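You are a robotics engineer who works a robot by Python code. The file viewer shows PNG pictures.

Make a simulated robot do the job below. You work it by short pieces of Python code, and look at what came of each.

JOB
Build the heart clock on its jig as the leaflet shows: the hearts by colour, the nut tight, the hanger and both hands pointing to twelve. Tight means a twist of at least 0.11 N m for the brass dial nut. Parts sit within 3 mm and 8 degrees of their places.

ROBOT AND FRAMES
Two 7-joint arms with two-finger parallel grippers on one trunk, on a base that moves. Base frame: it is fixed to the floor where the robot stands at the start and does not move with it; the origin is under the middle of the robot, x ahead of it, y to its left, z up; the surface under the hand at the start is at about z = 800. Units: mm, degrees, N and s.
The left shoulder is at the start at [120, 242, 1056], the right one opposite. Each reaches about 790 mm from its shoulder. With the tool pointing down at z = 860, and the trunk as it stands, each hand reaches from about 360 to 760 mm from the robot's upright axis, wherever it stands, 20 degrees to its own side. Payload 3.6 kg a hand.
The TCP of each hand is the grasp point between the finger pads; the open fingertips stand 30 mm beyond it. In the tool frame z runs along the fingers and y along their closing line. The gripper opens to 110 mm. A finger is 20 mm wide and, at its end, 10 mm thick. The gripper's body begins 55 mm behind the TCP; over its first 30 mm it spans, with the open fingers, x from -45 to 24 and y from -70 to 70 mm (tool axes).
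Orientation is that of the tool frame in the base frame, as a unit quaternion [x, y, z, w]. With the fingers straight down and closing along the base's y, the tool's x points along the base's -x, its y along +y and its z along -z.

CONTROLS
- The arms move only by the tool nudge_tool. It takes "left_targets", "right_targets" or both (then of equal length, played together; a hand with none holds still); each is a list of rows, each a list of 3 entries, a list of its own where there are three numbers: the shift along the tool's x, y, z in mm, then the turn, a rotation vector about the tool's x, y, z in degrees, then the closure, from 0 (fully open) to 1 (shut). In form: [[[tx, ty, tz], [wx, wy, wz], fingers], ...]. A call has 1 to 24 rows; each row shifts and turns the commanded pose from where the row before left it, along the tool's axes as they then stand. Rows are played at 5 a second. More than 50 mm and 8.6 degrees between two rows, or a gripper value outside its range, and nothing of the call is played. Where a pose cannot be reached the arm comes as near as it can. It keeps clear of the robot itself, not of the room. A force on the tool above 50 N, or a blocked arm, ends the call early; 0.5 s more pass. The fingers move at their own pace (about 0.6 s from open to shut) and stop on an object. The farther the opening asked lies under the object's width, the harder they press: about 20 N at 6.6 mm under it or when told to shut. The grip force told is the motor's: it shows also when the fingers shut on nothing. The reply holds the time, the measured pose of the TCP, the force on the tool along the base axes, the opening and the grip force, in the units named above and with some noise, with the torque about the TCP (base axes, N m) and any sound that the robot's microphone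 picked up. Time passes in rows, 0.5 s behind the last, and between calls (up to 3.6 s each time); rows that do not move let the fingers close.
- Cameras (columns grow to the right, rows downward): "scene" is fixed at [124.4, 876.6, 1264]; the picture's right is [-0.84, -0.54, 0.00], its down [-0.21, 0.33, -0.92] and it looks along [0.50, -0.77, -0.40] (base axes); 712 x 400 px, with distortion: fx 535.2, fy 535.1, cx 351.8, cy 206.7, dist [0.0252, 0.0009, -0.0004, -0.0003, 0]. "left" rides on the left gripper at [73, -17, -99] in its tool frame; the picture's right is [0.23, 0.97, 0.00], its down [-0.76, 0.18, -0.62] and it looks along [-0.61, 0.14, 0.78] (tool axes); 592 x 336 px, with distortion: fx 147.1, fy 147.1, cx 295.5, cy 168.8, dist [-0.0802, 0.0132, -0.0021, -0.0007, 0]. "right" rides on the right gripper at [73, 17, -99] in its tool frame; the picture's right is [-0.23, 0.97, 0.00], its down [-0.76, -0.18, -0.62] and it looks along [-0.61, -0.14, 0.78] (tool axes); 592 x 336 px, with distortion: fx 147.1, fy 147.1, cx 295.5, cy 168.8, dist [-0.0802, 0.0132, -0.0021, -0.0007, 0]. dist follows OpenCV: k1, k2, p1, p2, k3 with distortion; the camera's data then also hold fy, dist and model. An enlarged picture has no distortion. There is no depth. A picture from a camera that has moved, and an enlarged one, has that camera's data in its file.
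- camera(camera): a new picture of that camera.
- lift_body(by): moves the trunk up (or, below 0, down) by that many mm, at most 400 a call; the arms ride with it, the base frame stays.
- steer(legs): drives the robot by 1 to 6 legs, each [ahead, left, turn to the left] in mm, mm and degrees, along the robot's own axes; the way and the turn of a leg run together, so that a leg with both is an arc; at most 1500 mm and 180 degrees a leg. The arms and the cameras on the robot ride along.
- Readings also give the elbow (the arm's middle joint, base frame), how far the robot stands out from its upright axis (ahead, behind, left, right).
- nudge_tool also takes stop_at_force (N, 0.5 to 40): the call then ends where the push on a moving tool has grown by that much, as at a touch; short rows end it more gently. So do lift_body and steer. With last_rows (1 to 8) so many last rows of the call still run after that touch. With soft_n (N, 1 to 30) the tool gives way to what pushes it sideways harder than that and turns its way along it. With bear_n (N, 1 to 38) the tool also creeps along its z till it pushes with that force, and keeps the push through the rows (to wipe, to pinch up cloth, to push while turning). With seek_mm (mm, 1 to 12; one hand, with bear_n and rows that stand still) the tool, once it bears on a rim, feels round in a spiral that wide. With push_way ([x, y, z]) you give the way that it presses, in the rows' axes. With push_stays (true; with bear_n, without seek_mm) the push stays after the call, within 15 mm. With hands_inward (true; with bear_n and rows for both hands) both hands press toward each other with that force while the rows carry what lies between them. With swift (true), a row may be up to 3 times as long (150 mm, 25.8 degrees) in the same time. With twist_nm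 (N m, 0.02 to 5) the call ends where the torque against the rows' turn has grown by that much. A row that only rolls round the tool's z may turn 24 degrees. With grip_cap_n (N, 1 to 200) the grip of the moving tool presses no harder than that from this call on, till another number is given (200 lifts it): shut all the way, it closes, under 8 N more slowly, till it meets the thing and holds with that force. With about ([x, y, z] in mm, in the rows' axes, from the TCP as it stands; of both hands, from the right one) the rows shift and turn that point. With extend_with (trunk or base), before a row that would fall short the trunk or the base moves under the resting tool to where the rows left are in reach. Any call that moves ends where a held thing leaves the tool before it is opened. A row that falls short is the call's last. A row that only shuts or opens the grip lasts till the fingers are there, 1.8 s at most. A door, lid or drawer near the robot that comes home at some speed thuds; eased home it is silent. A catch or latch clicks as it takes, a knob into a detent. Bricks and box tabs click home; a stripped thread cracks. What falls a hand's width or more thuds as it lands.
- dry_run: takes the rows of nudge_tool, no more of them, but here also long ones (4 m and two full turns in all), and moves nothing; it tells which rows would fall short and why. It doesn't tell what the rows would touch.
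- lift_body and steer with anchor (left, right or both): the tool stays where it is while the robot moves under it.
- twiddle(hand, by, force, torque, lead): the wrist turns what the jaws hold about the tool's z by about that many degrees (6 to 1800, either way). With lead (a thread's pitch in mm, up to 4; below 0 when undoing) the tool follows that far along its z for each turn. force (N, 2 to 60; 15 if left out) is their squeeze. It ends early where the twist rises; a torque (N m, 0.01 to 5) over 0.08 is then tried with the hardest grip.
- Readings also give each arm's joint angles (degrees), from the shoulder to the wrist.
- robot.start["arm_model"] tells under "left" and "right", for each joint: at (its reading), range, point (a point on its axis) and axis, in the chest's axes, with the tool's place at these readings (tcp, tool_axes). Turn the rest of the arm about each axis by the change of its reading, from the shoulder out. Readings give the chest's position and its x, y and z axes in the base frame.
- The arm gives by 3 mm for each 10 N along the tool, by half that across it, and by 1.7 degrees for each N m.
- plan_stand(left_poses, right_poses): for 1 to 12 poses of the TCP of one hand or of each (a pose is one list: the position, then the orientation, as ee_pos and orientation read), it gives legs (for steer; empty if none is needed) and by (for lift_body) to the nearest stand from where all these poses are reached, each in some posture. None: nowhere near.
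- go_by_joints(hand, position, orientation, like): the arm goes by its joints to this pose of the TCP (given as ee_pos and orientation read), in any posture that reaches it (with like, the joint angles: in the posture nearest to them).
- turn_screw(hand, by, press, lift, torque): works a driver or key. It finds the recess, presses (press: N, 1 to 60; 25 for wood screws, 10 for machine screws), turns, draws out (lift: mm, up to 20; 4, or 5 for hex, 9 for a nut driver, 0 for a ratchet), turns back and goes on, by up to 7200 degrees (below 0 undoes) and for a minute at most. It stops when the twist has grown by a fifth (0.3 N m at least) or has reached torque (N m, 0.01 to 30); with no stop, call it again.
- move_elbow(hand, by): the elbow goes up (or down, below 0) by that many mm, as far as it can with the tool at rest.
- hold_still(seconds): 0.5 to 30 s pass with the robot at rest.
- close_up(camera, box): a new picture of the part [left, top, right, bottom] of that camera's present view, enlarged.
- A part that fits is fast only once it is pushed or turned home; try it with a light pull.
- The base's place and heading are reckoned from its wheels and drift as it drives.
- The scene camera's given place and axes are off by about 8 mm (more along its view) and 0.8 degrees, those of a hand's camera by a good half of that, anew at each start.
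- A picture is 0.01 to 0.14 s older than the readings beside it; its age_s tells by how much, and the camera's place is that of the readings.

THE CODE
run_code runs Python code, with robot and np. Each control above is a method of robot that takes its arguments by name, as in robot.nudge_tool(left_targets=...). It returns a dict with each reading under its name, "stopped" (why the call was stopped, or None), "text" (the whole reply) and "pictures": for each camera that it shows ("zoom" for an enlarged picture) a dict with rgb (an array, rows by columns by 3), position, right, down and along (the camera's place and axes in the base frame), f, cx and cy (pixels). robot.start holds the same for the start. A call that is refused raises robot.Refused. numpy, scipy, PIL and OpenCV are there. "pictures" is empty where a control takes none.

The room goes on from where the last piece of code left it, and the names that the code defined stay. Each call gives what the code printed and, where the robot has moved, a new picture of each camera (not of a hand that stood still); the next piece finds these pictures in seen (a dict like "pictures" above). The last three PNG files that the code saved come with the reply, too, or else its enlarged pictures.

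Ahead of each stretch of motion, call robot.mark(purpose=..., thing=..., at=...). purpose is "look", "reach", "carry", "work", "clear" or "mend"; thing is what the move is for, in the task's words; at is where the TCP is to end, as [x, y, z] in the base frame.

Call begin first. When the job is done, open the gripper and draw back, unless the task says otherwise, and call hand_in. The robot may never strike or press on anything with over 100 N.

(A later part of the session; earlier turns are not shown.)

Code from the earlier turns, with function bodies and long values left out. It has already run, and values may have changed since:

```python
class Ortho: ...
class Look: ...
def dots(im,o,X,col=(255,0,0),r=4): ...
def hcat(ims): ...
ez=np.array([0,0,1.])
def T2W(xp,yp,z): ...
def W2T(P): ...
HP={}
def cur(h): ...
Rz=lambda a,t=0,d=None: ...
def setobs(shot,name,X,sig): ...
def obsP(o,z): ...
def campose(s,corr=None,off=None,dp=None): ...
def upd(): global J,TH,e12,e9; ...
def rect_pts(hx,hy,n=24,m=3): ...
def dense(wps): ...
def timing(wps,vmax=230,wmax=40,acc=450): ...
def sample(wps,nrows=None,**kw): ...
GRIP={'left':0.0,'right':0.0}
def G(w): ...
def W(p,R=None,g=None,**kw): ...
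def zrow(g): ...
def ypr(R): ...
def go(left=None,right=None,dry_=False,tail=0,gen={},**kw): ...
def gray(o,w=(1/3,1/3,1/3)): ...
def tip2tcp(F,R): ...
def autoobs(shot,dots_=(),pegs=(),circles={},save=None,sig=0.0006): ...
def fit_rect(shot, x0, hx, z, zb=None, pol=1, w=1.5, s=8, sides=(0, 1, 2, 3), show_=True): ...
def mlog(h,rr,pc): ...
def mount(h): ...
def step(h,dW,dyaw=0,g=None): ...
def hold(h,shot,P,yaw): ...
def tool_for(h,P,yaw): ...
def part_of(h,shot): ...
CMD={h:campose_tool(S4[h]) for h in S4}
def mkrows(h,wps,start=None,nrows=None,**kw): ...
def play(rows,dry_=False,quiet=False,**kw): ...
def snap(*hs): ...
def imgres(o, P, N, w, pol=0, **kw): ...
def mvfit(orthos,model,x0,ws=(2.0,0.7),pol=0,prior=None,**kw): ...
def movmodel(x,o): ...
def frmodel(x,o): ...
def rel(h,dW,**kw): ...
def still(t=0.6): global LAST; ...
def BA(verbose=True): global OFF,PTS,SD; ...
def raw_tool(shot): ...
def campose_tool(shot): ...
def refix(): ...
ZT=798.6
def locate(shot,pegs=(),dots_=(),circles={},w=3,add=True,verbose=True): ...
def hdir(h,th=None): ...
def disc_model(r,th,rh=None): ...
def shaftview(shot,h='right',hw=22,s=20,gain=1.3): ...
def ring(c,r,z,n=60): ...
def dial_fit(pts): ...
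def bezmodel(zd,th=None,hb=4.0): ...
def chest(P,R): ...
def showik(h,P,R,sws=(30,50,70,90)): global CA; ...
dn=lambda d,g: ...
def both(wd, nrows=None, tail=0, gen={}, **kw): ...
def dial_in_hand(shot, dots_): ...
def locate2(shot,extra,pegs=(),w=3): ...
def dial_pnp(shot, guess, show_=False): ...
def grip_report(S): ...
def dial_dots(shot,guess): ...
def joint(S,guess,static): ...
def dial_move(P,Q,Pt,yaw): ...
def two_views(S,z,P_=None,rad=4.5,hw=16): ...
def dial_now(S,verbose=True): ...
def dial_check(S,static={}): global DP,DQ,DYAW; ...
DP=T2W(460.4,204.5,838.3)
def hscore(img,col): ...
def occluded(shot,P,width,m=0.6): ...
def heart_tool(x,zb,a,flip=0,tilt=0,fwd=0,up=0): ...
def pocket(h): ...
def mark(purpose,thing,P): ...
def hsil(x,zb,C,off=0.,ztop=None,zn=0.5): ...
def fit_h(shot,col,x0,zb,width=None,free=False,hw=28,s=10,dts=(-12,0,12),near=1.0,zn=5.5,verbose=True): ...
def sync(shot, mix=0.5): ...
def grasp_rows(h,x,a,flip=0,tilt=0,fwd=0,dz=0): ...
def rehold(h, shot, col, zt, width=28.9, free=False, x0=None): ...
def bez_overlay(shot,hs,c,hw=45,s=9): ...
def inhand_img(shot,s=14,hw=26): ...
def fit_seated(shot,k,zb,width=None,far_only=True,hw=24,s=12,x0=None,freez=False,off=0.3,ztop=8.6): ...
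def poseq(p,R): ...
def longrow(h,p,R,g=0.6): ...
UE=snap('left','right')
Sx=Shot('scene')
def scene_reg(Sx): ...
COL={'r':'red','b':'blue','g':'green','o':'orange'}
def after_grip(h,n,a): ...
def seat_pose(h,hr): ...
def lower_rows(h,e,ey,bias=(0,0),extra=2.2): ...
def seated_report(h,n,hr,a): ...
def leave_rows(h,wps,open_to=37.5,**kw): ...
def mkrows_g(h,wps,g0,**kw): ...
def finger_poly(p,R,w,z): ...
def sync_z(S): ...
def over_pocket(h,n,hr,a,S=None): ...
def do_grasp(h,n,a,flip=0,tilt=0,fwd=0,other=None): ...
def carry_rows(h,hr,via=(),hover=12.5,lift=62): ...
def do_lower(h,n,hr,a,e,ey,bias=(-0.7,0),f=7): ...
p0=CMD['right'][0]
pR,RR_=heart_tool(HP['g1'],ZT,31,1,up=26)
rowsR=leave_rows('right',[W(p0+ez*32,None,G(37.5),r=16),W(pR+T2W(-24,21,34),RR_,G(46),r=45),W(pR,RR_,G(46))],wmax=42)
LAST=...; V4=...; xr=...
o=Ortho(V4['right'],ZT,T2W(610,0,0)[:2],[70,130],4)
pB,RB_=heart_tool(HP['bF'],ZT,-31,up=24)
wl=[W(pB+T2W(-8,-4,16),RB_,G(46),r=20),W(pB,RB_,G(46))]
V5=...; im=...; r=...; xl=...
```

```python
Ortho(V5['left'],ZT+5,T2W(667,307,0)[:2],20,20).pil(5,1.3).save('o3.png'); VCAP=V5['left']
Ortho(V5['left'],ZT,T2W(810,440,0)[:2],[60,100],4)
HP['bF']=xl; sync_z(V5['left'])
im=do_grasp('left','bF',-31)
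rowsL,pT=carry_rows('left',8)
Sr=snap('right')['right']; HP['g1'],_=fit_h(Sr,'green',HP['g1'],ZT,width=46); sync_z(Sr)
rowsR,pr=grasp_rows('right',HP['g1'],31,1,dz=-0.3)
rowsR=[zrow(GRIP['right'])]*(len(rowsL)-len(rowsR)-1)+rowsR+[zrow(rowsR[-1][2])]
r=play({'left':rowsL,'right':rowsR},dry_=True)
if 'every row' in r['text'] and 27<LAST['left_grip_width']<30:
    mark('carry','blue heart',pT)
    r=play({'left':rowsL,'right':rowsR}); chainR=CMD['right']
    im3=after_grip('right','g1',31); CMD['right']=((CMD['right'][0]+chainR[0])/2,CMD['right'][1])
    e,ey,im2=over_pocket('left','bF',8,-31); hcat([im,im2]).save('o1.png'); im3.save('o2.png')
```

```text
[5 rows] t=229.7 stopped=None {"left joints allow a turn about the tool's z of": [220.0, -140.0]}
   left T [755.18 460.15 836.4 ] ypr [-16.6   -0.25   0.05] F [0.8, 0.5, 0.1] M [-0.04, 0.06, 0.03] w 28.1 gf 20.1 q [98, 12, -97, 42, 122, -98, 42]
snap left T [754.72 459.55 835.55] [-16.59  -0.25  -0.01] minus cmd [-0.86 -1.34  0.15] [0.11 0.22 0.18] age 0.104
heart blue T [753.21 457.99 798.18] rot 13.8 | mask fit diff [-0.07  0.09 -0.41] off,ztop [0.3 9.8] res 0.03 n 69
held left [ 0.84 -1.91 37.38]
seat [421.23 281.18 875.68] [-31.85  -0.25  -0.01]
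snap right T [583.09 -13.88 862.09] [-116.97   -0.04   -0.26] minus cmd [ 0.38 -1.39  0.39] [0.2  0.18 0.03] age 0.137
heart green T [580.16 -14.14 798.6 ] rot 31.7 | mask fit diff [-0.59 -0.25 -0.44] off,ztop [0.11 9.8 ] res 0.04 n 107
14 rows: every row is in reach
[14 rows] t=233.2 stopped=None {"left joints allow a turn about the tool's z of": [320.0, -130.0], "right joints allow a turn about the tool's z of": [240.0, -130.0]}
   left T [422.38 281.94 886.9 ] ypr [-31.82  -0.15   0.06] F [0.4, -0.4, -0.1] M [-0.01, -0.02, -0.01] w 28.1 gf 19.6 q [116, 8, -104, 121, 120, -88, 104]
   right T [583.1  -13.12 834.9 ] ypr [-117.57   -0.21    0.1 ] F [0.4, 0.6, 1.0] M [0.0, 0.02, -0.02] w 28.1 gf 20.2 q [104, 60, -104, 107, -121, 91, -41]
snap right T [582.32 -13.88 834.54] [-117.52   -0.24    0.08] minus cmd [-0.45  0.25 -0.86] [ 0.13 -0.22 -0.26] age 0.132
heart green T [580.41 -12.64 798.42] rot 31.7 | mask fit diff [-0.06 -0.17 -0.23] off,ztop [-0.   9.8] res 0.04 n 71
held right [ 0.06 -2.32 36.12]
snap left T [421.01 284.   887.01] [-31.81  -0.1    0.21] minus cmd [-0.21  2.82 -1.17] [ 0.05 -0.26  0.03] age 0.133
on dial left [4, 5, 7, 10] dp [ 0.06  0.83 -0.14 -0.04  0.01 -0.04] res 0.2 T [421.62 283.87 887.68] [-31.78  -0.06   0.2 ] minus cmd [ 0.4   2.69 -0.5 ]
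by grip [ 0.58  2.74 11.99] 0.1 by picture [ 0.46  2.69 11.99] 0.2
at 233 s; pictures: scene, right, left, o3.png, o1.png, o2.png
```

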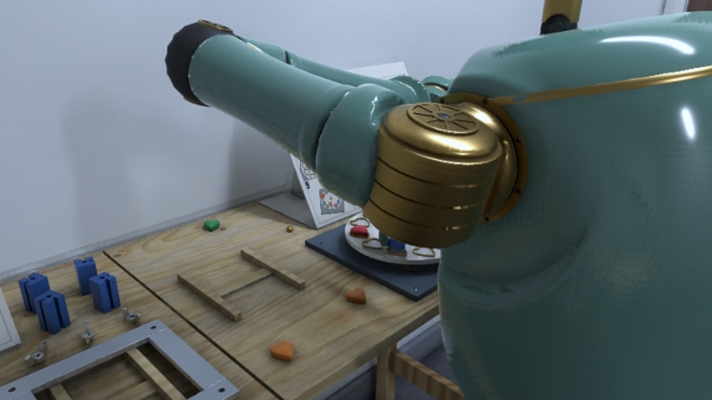

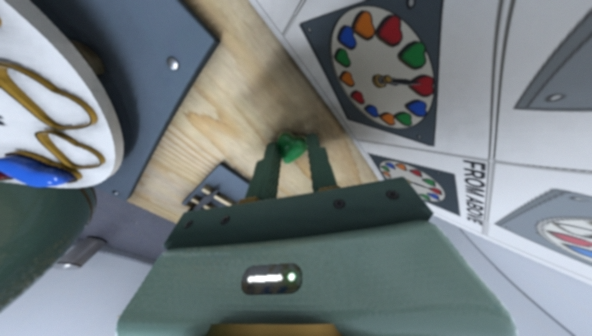

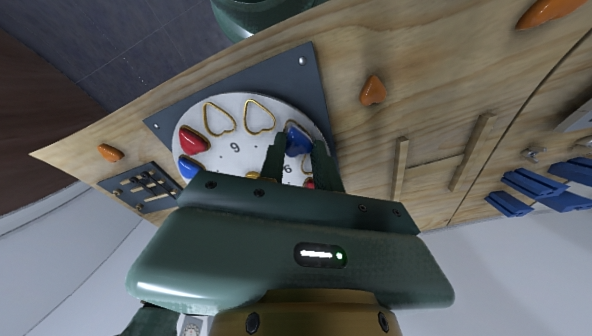

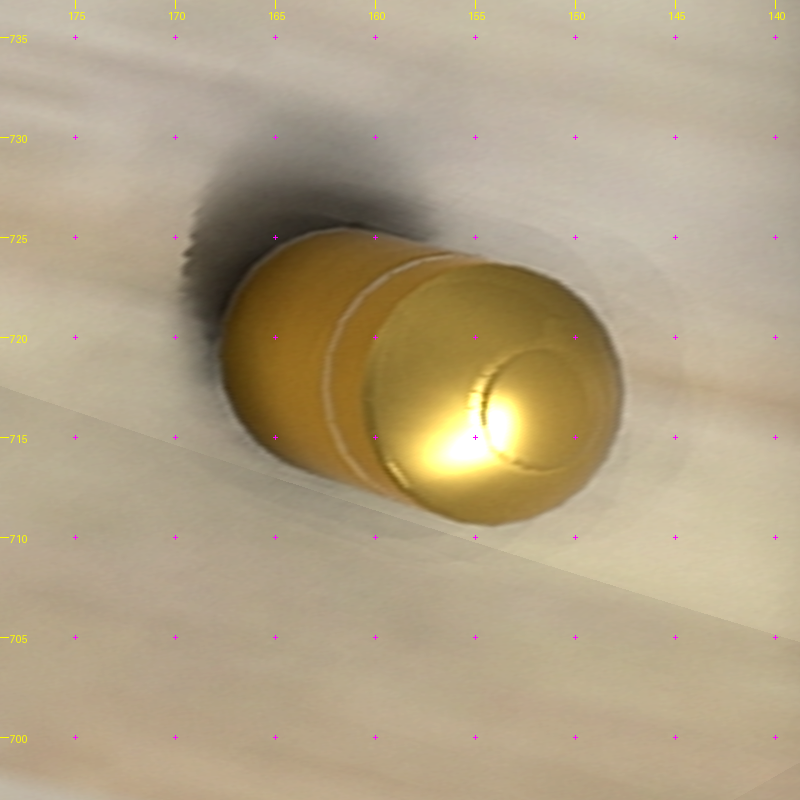

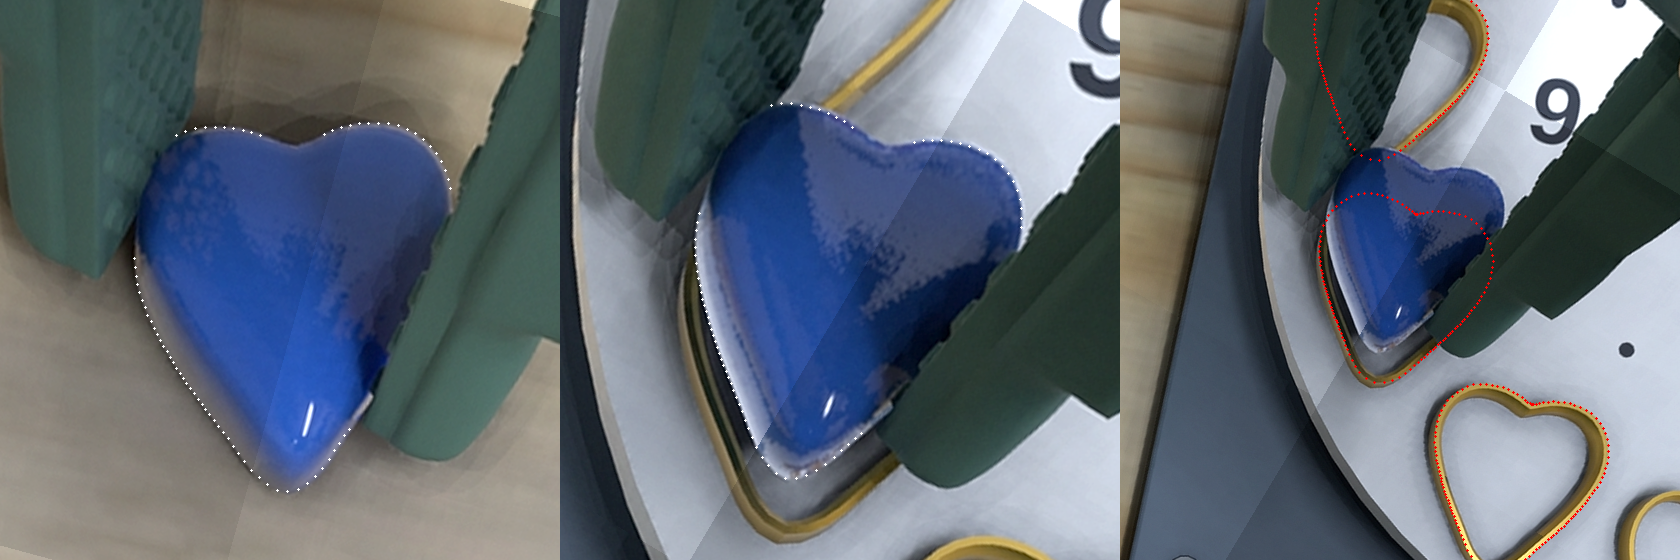

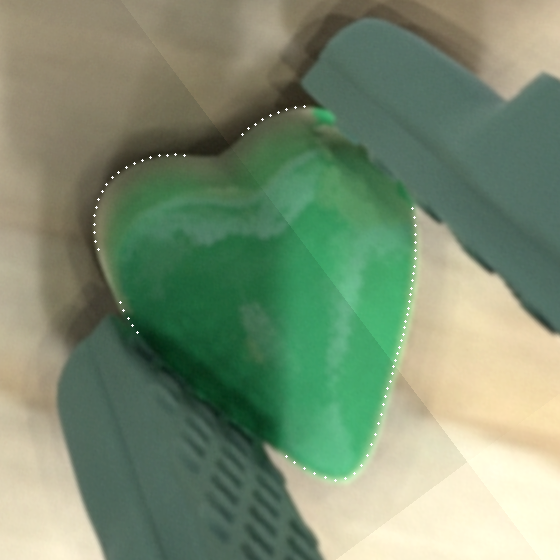

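```python
def do_lower(h,n,hr,a,e,ey,bias=(-0.7,0),f=7,**kw):
    rows,p=lower_rows(h,e,ey,bias=bias,extra=3.0)
    mark('carry',COL[n[0]]+' heart',p)
    r=play({h:rows},stop_at_force=f,**kw)
    S,e=seated_report(h,n,hr,a)
    hcat([inhand_img(S[h]),bez_overlay(S[h],((hr-2)%12+1,hr,hr%12+1),pocket(hr),30,12)]).save('o1.png')
    return S,e
S,e=do_lower('left','bF',8,-31,e,ey,bias=(-0.5,0),f=8,soft_n=2)
print('right',W2T(cur('right')[0]),LAST['right_force'])
```

```text
[4 rows] t=234.7 stopped=stopped in row 4 (left hand): the force on the tool changed by as much as was asked; the commanded pose now lies on the row's line, as far along as the tool got {"left joints allow a turn about the tool's z of": [310.0, -130.0], 'stopped in row 4 (left hand)': "the force on the tool changed by as much as was asked; the commanded pose now lies on the row's line, as far along as the tool got"}
   left T [421.53 280.63 875.3 ] ypr [-31.82  -0.15   0.06] F [-0.7, 0.3, 0.1] M [0.02, -0.01, 0.02] w 28.1 gf 19.8 q [114, 7, -105, 121, 118, -87, 105]
snap left T [420.63 280.42 875.24] [-31.93  -0.05   0.1 ] minus cmd [-0.9  -0.21 -0.06] [-0.04 -0.1  -0.1 ] age 0.104
on dial left [5, 7] dp [ 0.91  0.25  0.44 -0.01  0.05 -0.  ] res 0.2 T [421.42 281.23 875.06] [-31.89  -0.05   0.14] minus cmd [-0.11  0.6  -0.24]
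by grip [ 0.36  0.06 -0.62] -0.0
right [583.1  -13.12 834.9 ] [0.4, -0.8, 1.7]
at 235 s; pictures: scene, left, o1.png
```

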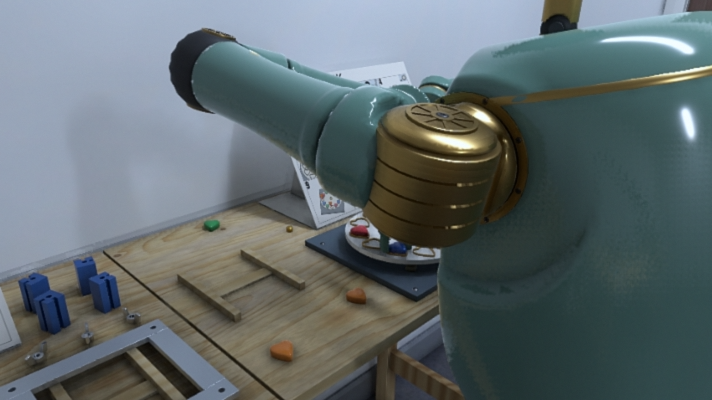

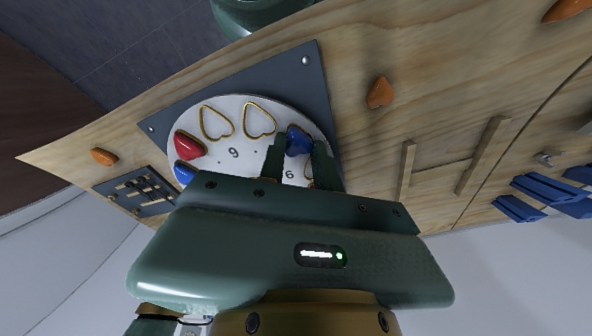

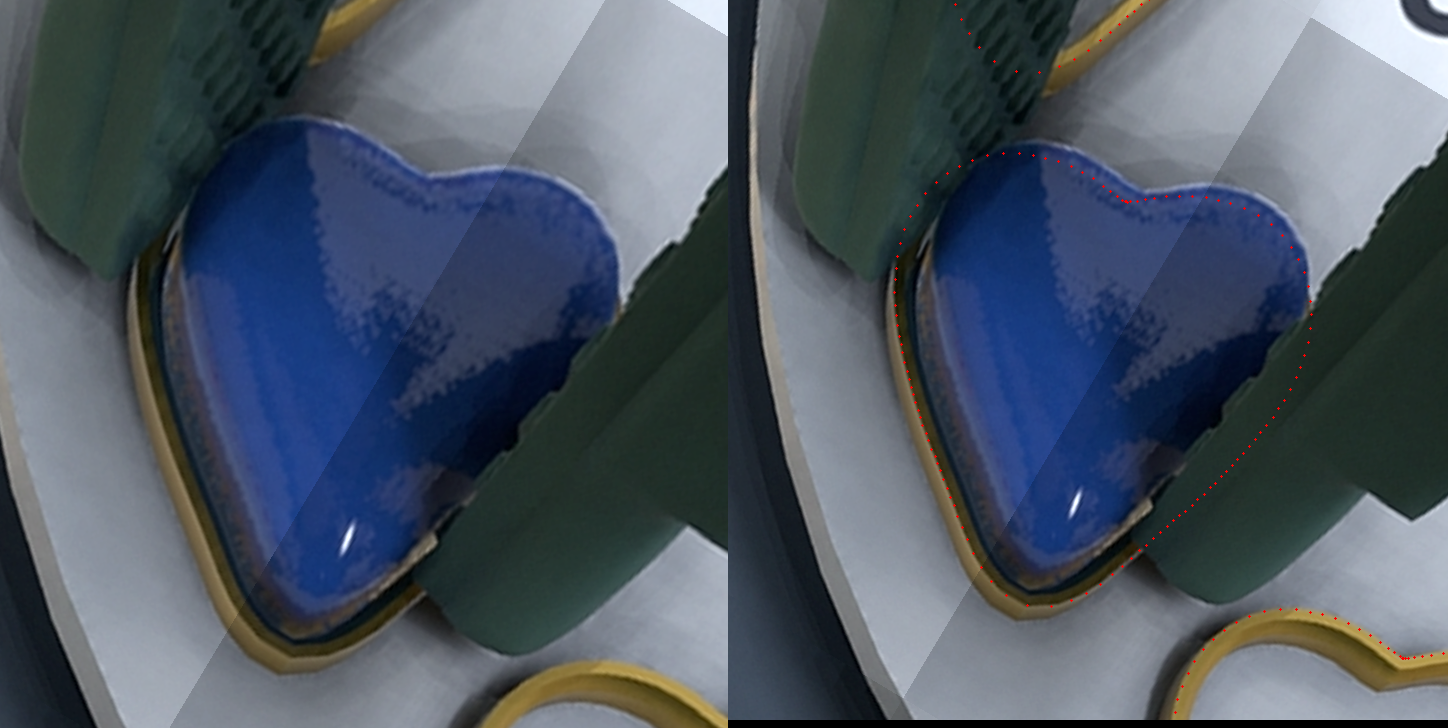

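```python
p0=CMD['left'][0]
pG,RG=heart_tool(HP['gF'],ZT,31,0,8,2,up=24); print(W2T(pG),ypr(RG))
rowsL=leave_rows('left',[W(p0+ez*32,None,G(37.5),r=16),W(pG+T2W(-45,-8,34),RG,G(46),r=50),W(pG,RG,G(46),v=120)])
rr,pT=carry_rows('right',2)
rowsR=[zrow(GRIP['right'])]*2+rr
print(len(rowsL),len(rowsR))
r=play({'left':rowsL,'right':rowsR},dry_=True)
if 'every row' in r['text']:
    mark('carry','green heart',pT)
    r=play({'left':rowsL,'right':rowsR})
    e,ey,im2=over_pocket('right','g1',2,31); im2.save('o1.png')
    V6=snap('left'); xl,im=fit_h(V6['left'],'green',HP['gF'],ZT,width=46); im.save('o2.png')
```

```text
[777.89 404.64 860.78] [-6.16  8.    0.  ]
seat [502.36 126.84 874.42] [-150.73   -0.24    0.08]
15 13
15 rows: every row is in reach
[15 rows] t=238.3 stopped=None {"left joints allow a turn about the tool's z of": [230.0, -120.0], "right joints allow a turn about the tool's z of": [180.0, -200.0]}
   left T [777.35 405.1  861.4 ] ypr [-6.13  7.64  0.19] F [0.4, 0.7, -0.1] M [0.01, -0.03, 0.0] w 44.8 gf 0.0 q [101, 6, -97, 40, 117, -91, 55]
   right T [501.57 126.58 888.7 ] ypr [-150.75    0.02    0.11] F [0.1, -0.4, 0.9] M [0.02, 0.01, 0.0] w 28.1 gf 19.2 q [103, 46, -94, 126, -126, 104, 19]
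snap right T [503.18 126.54 888.86] [-150.71   -0.07    0.07] minus cmd [ 0.83 -0.29  1.94] [-0.04  0.17  0.01] age 0.115
on dial right [1, 2, 5, 7, 8, 10, 11] dp [-0.25 -0.9   1.08 -0.01  0.06  0.02] res 0.8 T [503.17 126.67 887.46] [-150.69   -0.05    0.12] minus cmd [ 0.81 -0.17  0.54]
by grip [ 0.72 -0.25 13.04] 0.0 by picture [ 0.7  -0.25 13.04] 0.2
snap left T [776.26 405.37 860.83] [-6.06  7.75  0.22] minus cmd [-1.63  0.74  0.05] [0.29 0.17 0.13] age 0.116
heart green T [781.08 405.93 798.6 ] rot -36.7 | mask fit diff [-0.08  0.02 -0.01] off,ztop [0.14 9.8 ] res 0.04 n 102
at 238 s; pictures: scene, right, left, o1.png, o2.png
```

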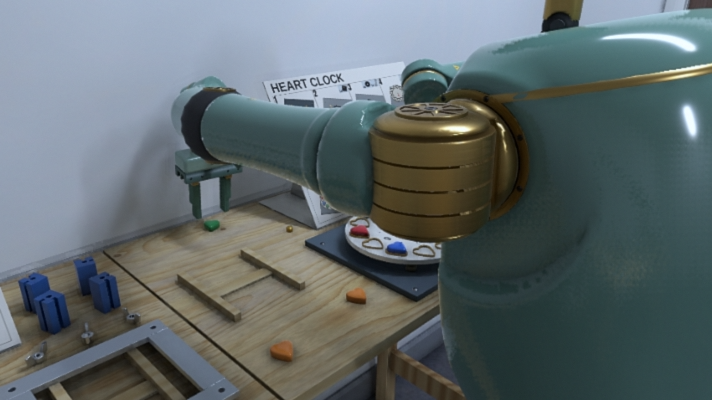

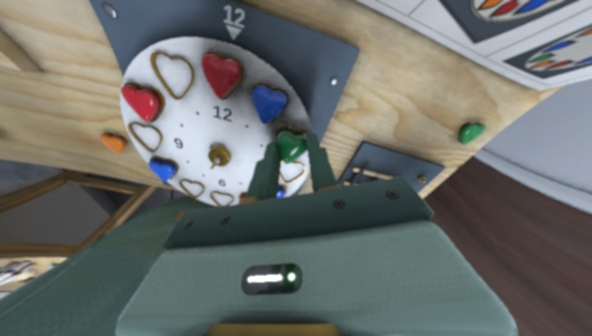

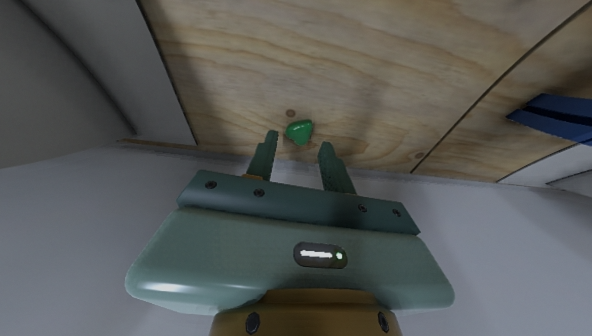

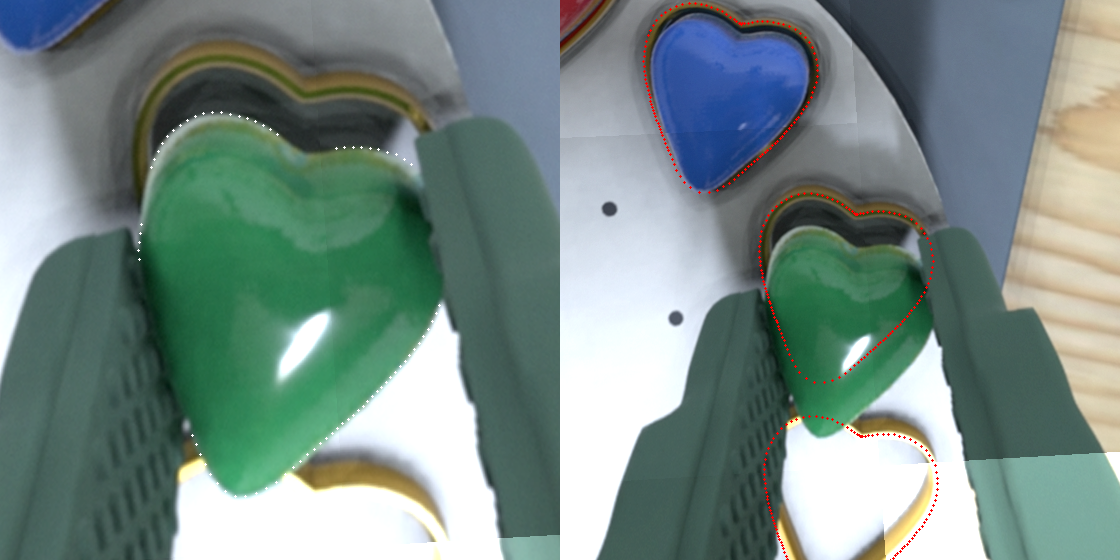

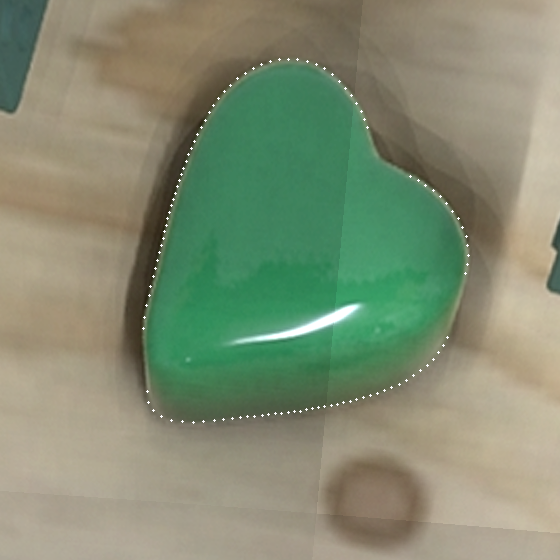

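```python
HP['gF']=xl
S,e=do_lower('right','g1',2,31,e,ey,bias=(-0.7,-0.2),f=8,soft_n=2)
```

```text
[4 rows] t=239.7 stopped=stopped in row 4 (right hand): the force on the tool changed by as much as was asked; the commanded pose now lies on the row's line, as far along as the tool got {"right joints allow a turn about the tool's z of": [180.0, -200.0], 'stopped in row 4 (right hand)': "the force on the tool changed by as much as was asked; the commanded pose now lies on the row's line, as far along as the tool got"}
   right T [501.49 126.46 877.1 ] ypr [-150.75    0.13    0.1 ] F [-0.7, -0.6, 0.2] M [0.01, 0.02, 0.03] w 28.1 gf 19.3 q [102, 46, -95, 126, -127, 103, 19]
snap right T [503.87 126.62 876.65] [-150.64    0.      0.1 ] minus cmd [ 2.37  0.15 -0.45] [ 0.03 -0.12  0.11] age 0.133
on dial right [1, 2, 5, 7, 8, 10, 11] dp [-0.43 -0.54  0.58 -0.03  0.    0.02] res 0.4 T [503.75 127.03 875.9 ] [-150.66    0.03    0.11] minus cmd [ 2.26  0.56 -1.2 ]
by grip [1.25 0.09 1.48] 0.1
at 240 s; pictures: scene, right, o1.png
```

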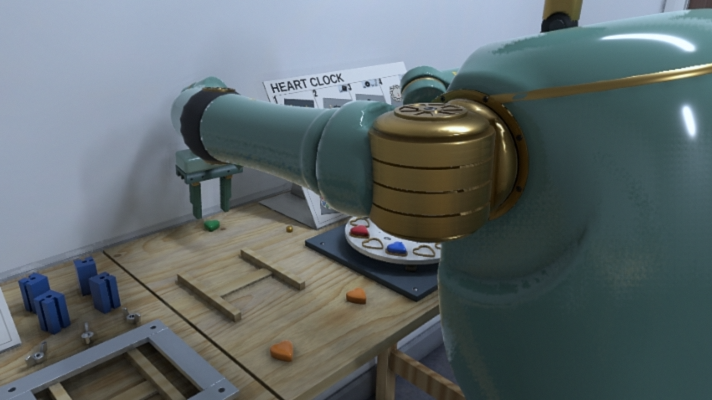

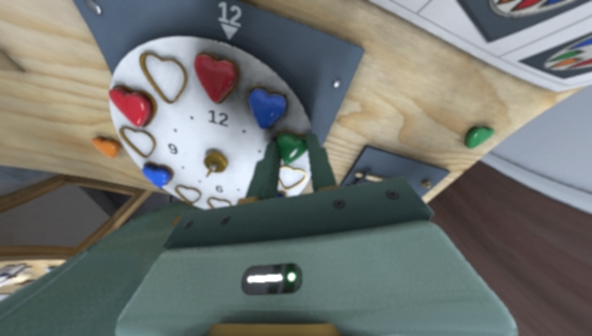

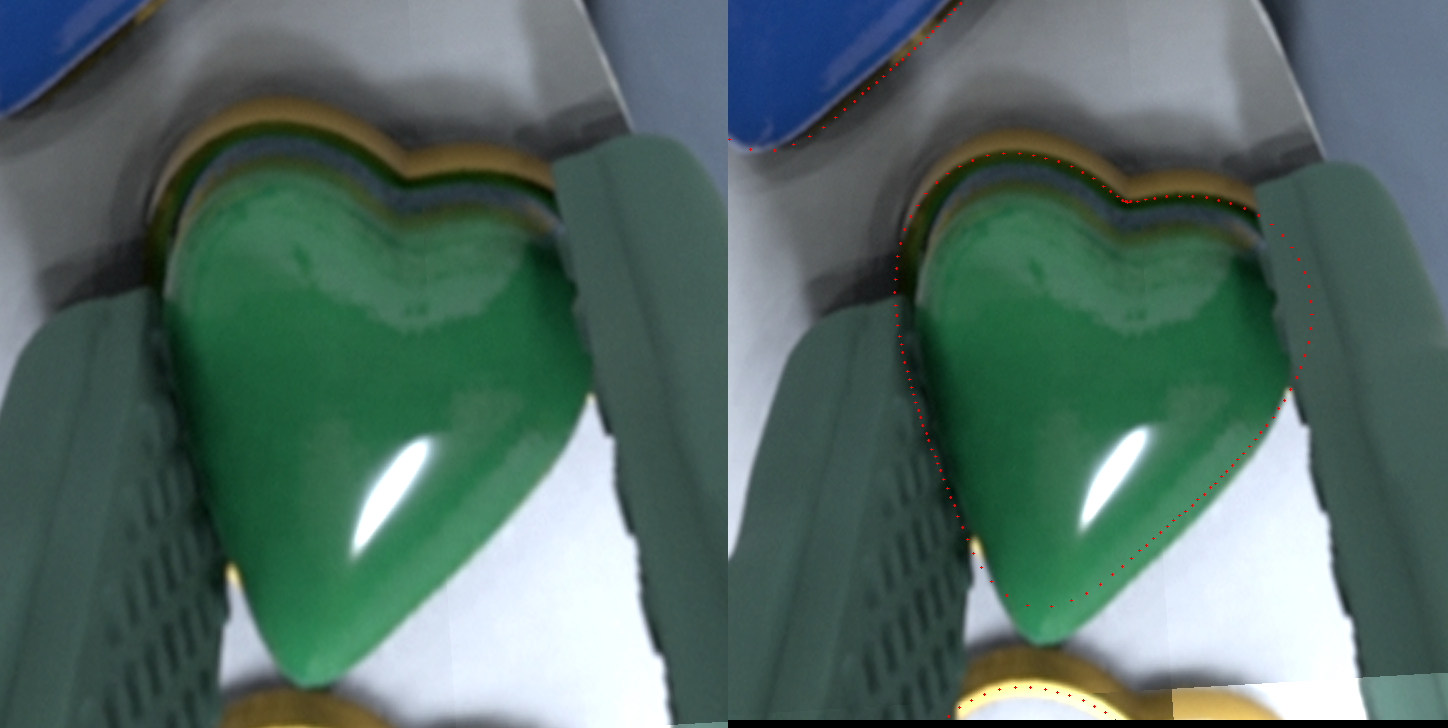

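```python
k=pocket(2)
L=Look(S['right'],np.r_[k[:2],843],26,1000); im=L.pil(1.5,0.8); im.save('o1.png')
P,y,Q=part_of('right',S['right'])
for z in (0,1.5,3,4.5):
    x,im=fit_seated(S['right'],k,DP[2]+z,28.9,off=0.1,ztop=9.8,x0=np.r_[k[:2]+T2W(-1.5+0.6*z,0,0)[:2],k[2]])
x,im2=fit_seated(S['right'],pocket(1),DP[2],None,off=0.1,ztop=9.8)
hcat([im,im2]).save('o2.png')
```

```text
seated: minus pocket [-0.8  -0.08] rot 1.2 n 41 res 0.04 shift per mm of height [-0.59 -0.14]
seated: minus pocket [0.29 0.19] rot 1.5 n 41 res 0.04 shift per mm of height [-0.6  -0.14]
seated: minus pocket [1.43 0.45] rot 1.8 n 41 res 0.04 shift per mm of height [-0.61 -0.14]
seated: minus pocket [2.56 0.7 ] rot 2.1 n 43 res 0.04 shift per mm of height [-0.61 -0.14]
seated: minus pocket [-0.17 -0.24] rot 0.9 n 68 res 0.1 shift per mm of height [-0.34  0.1 ]
at 240 s; pictures: o1.png, o2.png
```

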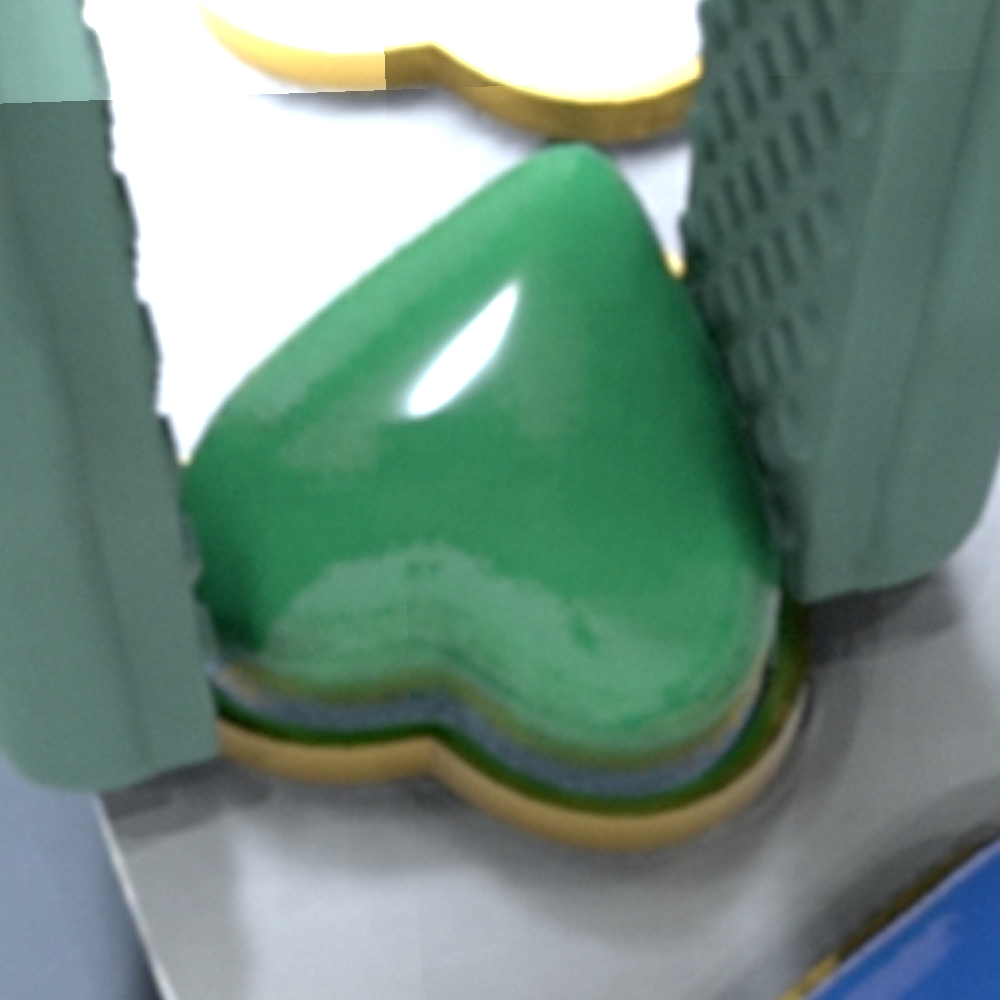

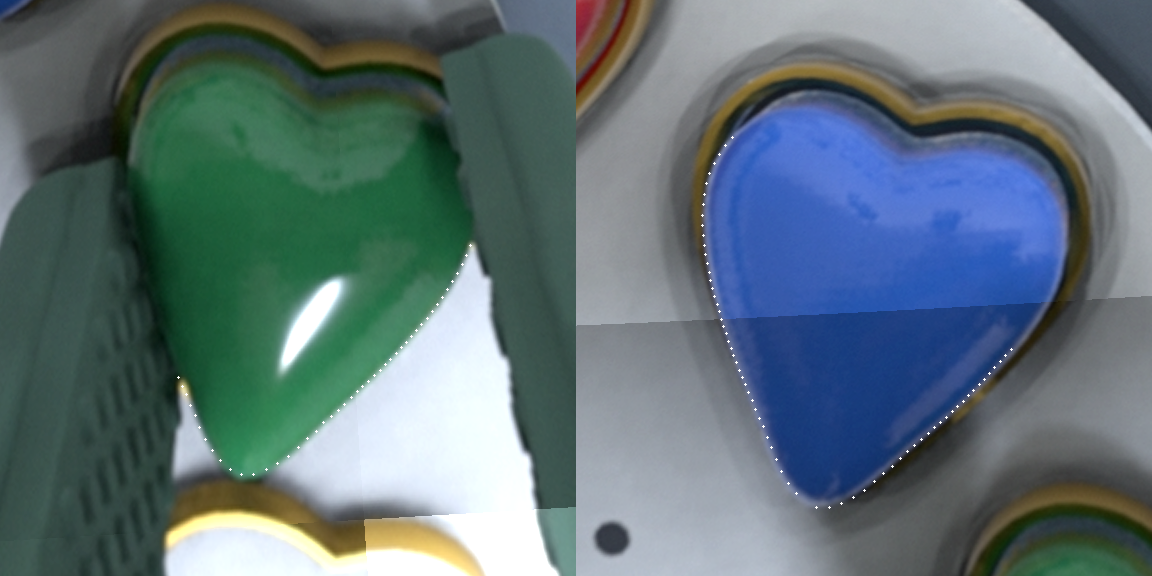

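```python
mark('clear','green heart',CMD['right'][0])
r=play({'right':[zrow(G(37.5))]})
S=snap('right'); dial_now(S); sync(S['right'])
x,im=fit_seated(S['right'],k,DP[2],37.5,off=0.1,ztop=9.8)
hcat([im,bez_overlay(S['right'],(1,2,3),pocket(2),30,12)]).save('o1.png')
```

```text
[1 rows] t=240.4 stopped=None {"right joints allow a turn about the tool's z of": [180.0, -200.0]}
   right T [502.78 125.72 876.3 ] ypr [-150.75    0.02    0.11] F [0.0, -0.2, -0.1] M [0.01, -0.01, 0.03] w 37.1 gf 0.0 q [102, 46, -95, 126, -127, 103, 19]
snap right T [502.67 126.91 877.44] [-150.75   -0.      0.09] minus cmd [-1.08 -0.11  1.54] [ 0.02 -0.03 -0.1 ] age 0.132
on dial right [1, 5, 7, 8, 10, 11] dp [-0.11 -1.33  1.18  0.01  0.08 -0.03] res 0.8 T [503.   126.95 875.67] [-150.68   -0.      0.14] minus cmd [-0.75 -0.08 -0.22]
seated: minus pocket [ 0.72 -0.15] rot 0.1 n 68 res 0.04 shift per mm of height [-0.59 -0.14]
at 240 s; pictures: scene, right, o1.png
```

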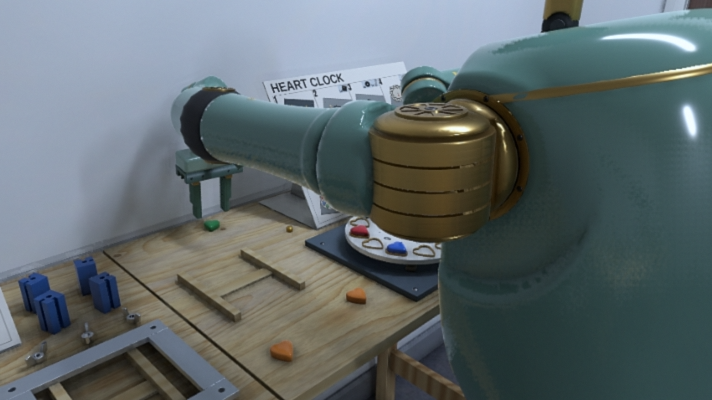

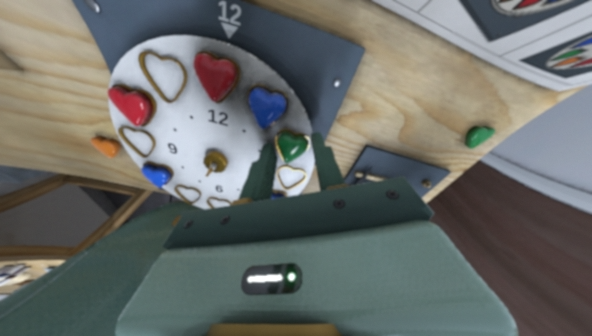

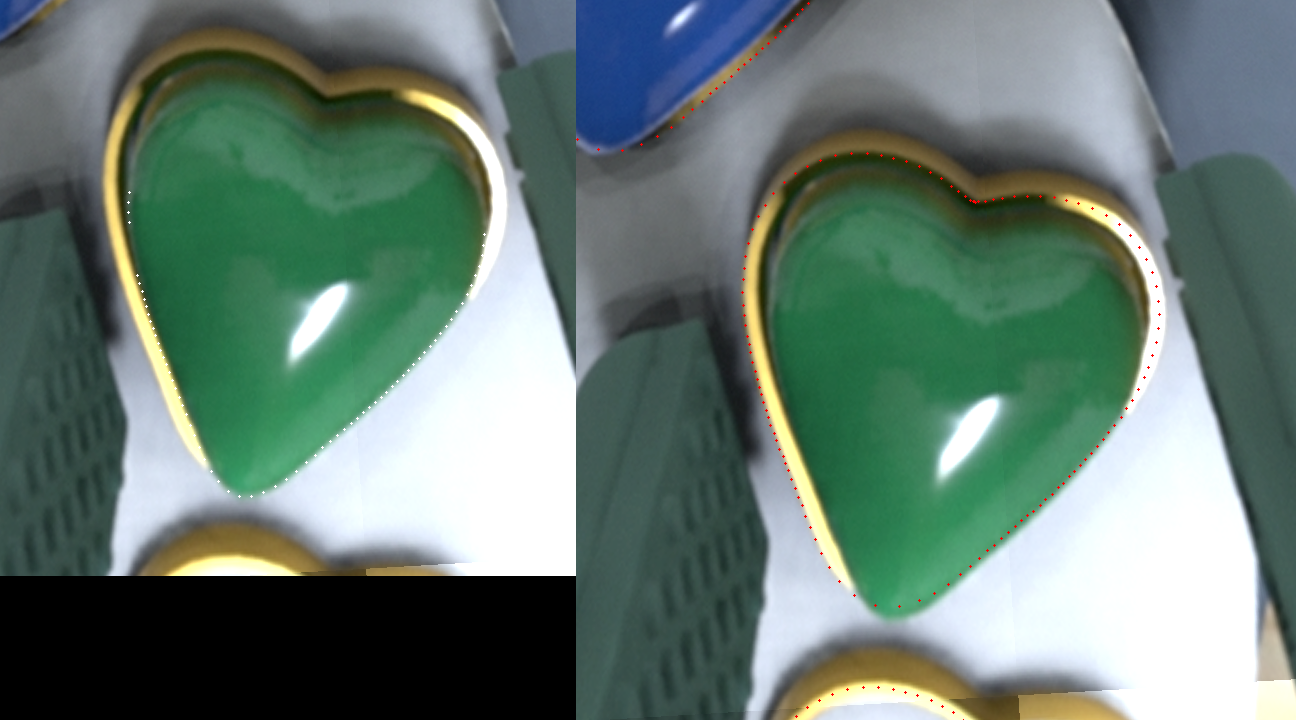

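```python
p0=CMD['right'][0]
pR,RR_=heart_tool(HP['g2'],ZT,-31,1,up=25); print(W2T(pR),ypr(RR_))
rowsR=mkrows('right',[W(p0+ez*32,None,G(37.5),r=16),W(pR+T2W(-10,38,36),RR_,G(46),r=45),W(pR,RR_,G(46),v=120)])[0]
Sl=snap('left')['left']; HP['gF'],_=fit_h(Sl,'green',HP['gF'],ZT,width=46); sync_z(Sl)
rowsL,pl=grasp_rows('left',HP['gF'],31,0,8,2,dz=-0.8)
rowsL=[zrow(GRIP['left'])]*(len(rowsR)-len(rowsL)-1)+rowsL+[zrow(rowsL[-1][2])]
p7,R7=heart_tool(pocket(7),DP[2],31,0,8,2,up=12)
print(robot.dry_run(left_targets=[longrow('left',p7+ez*20,R7)])['text'])
r=play({'left':rowsL,'right':rowsR},dry_=True)
if 'every row' in r['text']:
    mark('reach','green heart',pl)
    r=play({'left':rowsL,'right':rowsR}); chainL=CMD['left']
    im=after_grip('left','gF',31); CMD['left']=((CMD['left'][0]+chainL[0])/2,CMD['left'][1])
    V7=snap('right'); xr,im2=fit_h(V7['right'],'green',HP['g2'],ZT,width=46); hcat([im,im2]).save('o1.png')
```

```text
[ 570.15 -122.96  860.7 ] [162.3  -0.    0. ]
snap left T [777.78 404.54 862.74] [-6.11  7.9   0.18] minus cmd [-0.1  -0.1   1.96] [0.2  0.03 0.07] age 0.133
heart green T [783.61 405.85 798.6 ] rot -36.6 | mask fit diff [ 0.15  0.08 -0.27] off,ztop [0.29 9.8 ] res 0.03 n 105
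every row is in reach
13 rows: every row is in reach
[13 rows] t=243.4 stopped=None {"left joints allow a turn about the tool's z of": [220.0, -120.0], "right joints allow a turn about the tool's z of": [160.0, -190.0]}
   left T [780.77 405.33 835.1 ] ypr [-5.4   8.03 -0.15] F [-0.5, -0.2, 0.6] M [0.01, -0.02, -0.01] w 28.3 gf 19.5 q [98, 4, -97, 36, 115, -88, 52]
   right T [ 567.96 -124.55  861.7 ] ypr [162.21  -0.05  -0.25] F [-0.6, -0.1, 0.3] M [-0.01, 0.01, -0.01] w 45.2 gf 0.0 q [98, 74, -92, 103, -124, 99, 17]
snap left T [779.6  405.42 836.16] [-5.52  8.   -0.23] minus cmd [-2.57  1.75  0.18] [-0.21  0.07  0.05] age 0.119
heart green T [780.1  407.37 799.13] rot -36.3 | mask fit diff [-0.5   0.15 -0.53] off,ztop [0.17 9.8 ] res 0.04 n 76
held left [ 4.85  2.13 36.71]
snap right T [ 568.1  -123.48  861.91] [162.15  -0.07  -0.17] minus cmd [-2.05 -0.52  1.21] [ 0.11 -0.15 -0.15] age 0.118
heart green T [ 569.06 -124.02  798.6 ] rot 13.8 | mask fit diff [-0.44  0.15  0.39] off,ztop [0.  9.8] res 0.06 n 92
at 243 s; pictures: scene, right, left, o1.png
```

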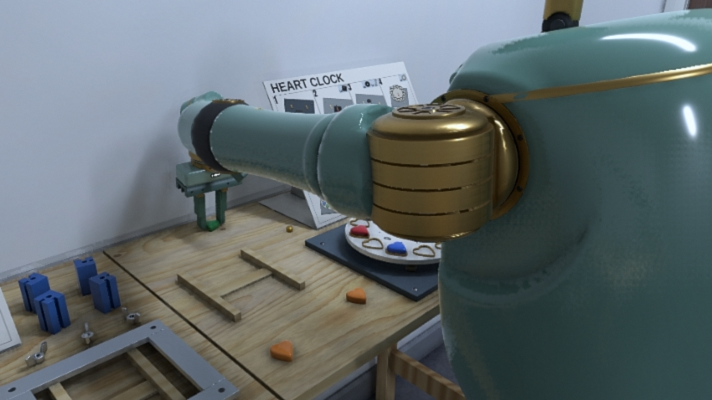

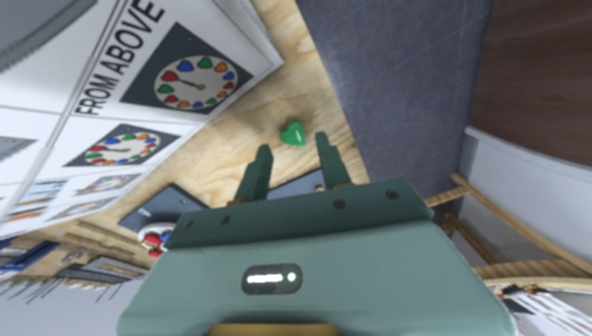

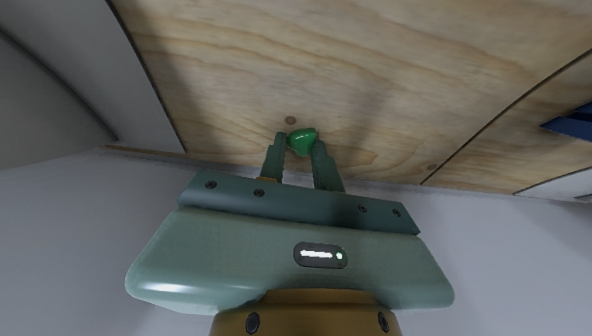

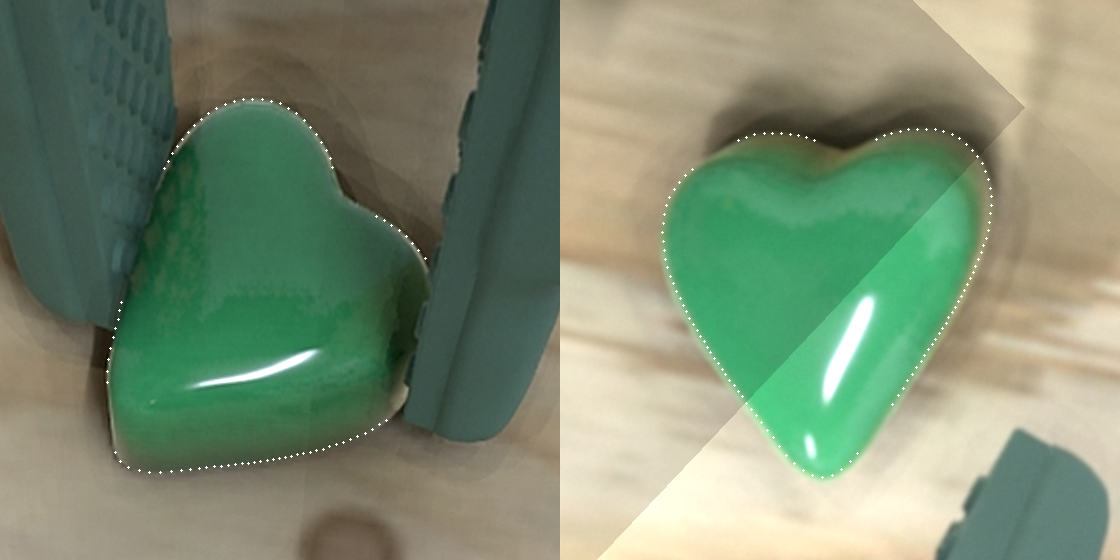

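```python
HP['g2']=xr; sync_z(V7['right'])
pT,RT=seat_pose('left',7); p1=CMD['left'][0]
rowsL=mkrows('left',[W(p1+T2W(-6,0,62),None,r=40),W(T2W(560,345,906),Rz(14,8),r=120),W(pT+T2W(20,12,31),RT,r=35),W(pT+ez*13,RT,v=90)])[0]; print(W2T(pT),ypr(RT))
rowsR,pr=grasp_rows('right',HP['g2'],-31,1,dz=0.0)
rowsR=[zrow(GRIP['right'])]*(len(rowsL)-len(rowsR)-1)+rowsR+[zrow(rowsR[-1][2])]
r=play({'left':rowsL,'right':rowsR},dry_=True)
if 'every row' in r['text'] and 27<LAST['left_grip_width']<30:
    mark('carry','green heart',pT)
    r=play({'left':rowsL,'right':rowsR}); chainR=CMD['right']
    im3=after_grip('right','g2',-31); CMD['right']=((CMD['right'][0]+chainR[0])/2,CMD['right'][1])
    e,ey,im2=over_pocket('left','gF',7,31); im2.save('o1.png'); im3.save('o2.png')
```

```text
[387.77 247.55 875.33] [29.28  8.   -0.23]
15 rows: every row is in reach
[15 rows] t=247.0 stopped=None {"left joints allow a turn about the tool's z of": [10.0, -30.0], "right joints allow a turn about the tool's z of": [160.0, -190.0]}
   left T [387.27 244.66 888.7 ] ypr [29.55  7.96 -0.29] F [0.5, 0.2, -0.4] M [0.0, -0.01, 0.01] w 28.3 gf 19.3 q [131, -10, -111, 120, 120, -73, 172]
   right T [ 572.12 -122.53  833.5 ] ypr [162.9   -0.03   0.11] F [0.1, -0.5, 1.1] M [-0.03, 0.01, 0.02] w 28.2 gf 19.1 q [96, 72, -95, 101, -123, 94, 18]
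snap right T [ 572.76 -122.92  834.32] [162.92  -0.04  -0.08] minus cmd [ 1.87 -0.75 -1.38] [ 0.05 -0.07  0.1 ] age 0.13
heart green T [ 569.3  -123.59  799.01] rot 13.9 | mask fit diff [-0.34  0.12 -0.04] off,ztop [0.  9.8] res 0.03 n 67
held right [-3.14  1.71 35.31]
snap left T [386.56 245.53 887.98] [29.46  8.02 -0.24] minus cmd [-1.21 -2.02 -0.35] [-0.01 -0.02  0.17] age 0.131
on dial left [1, 2, 4, 5, 10, 11] dp [-0.54 -0.81 -0.31  0.02  0.02  0.03] res 0.5 T [386.31 244.61 887.6 ] [29.45  8.   -0.21] minus cmd [-1.46 -2.94 -0.73]
by grip [-1.48 -2.93 12.27] 0.2 by picture [-1.53 -2.91 12.27] -0.4
at 247 s; pictures: scene, right, left, o1.png, o2.png
```

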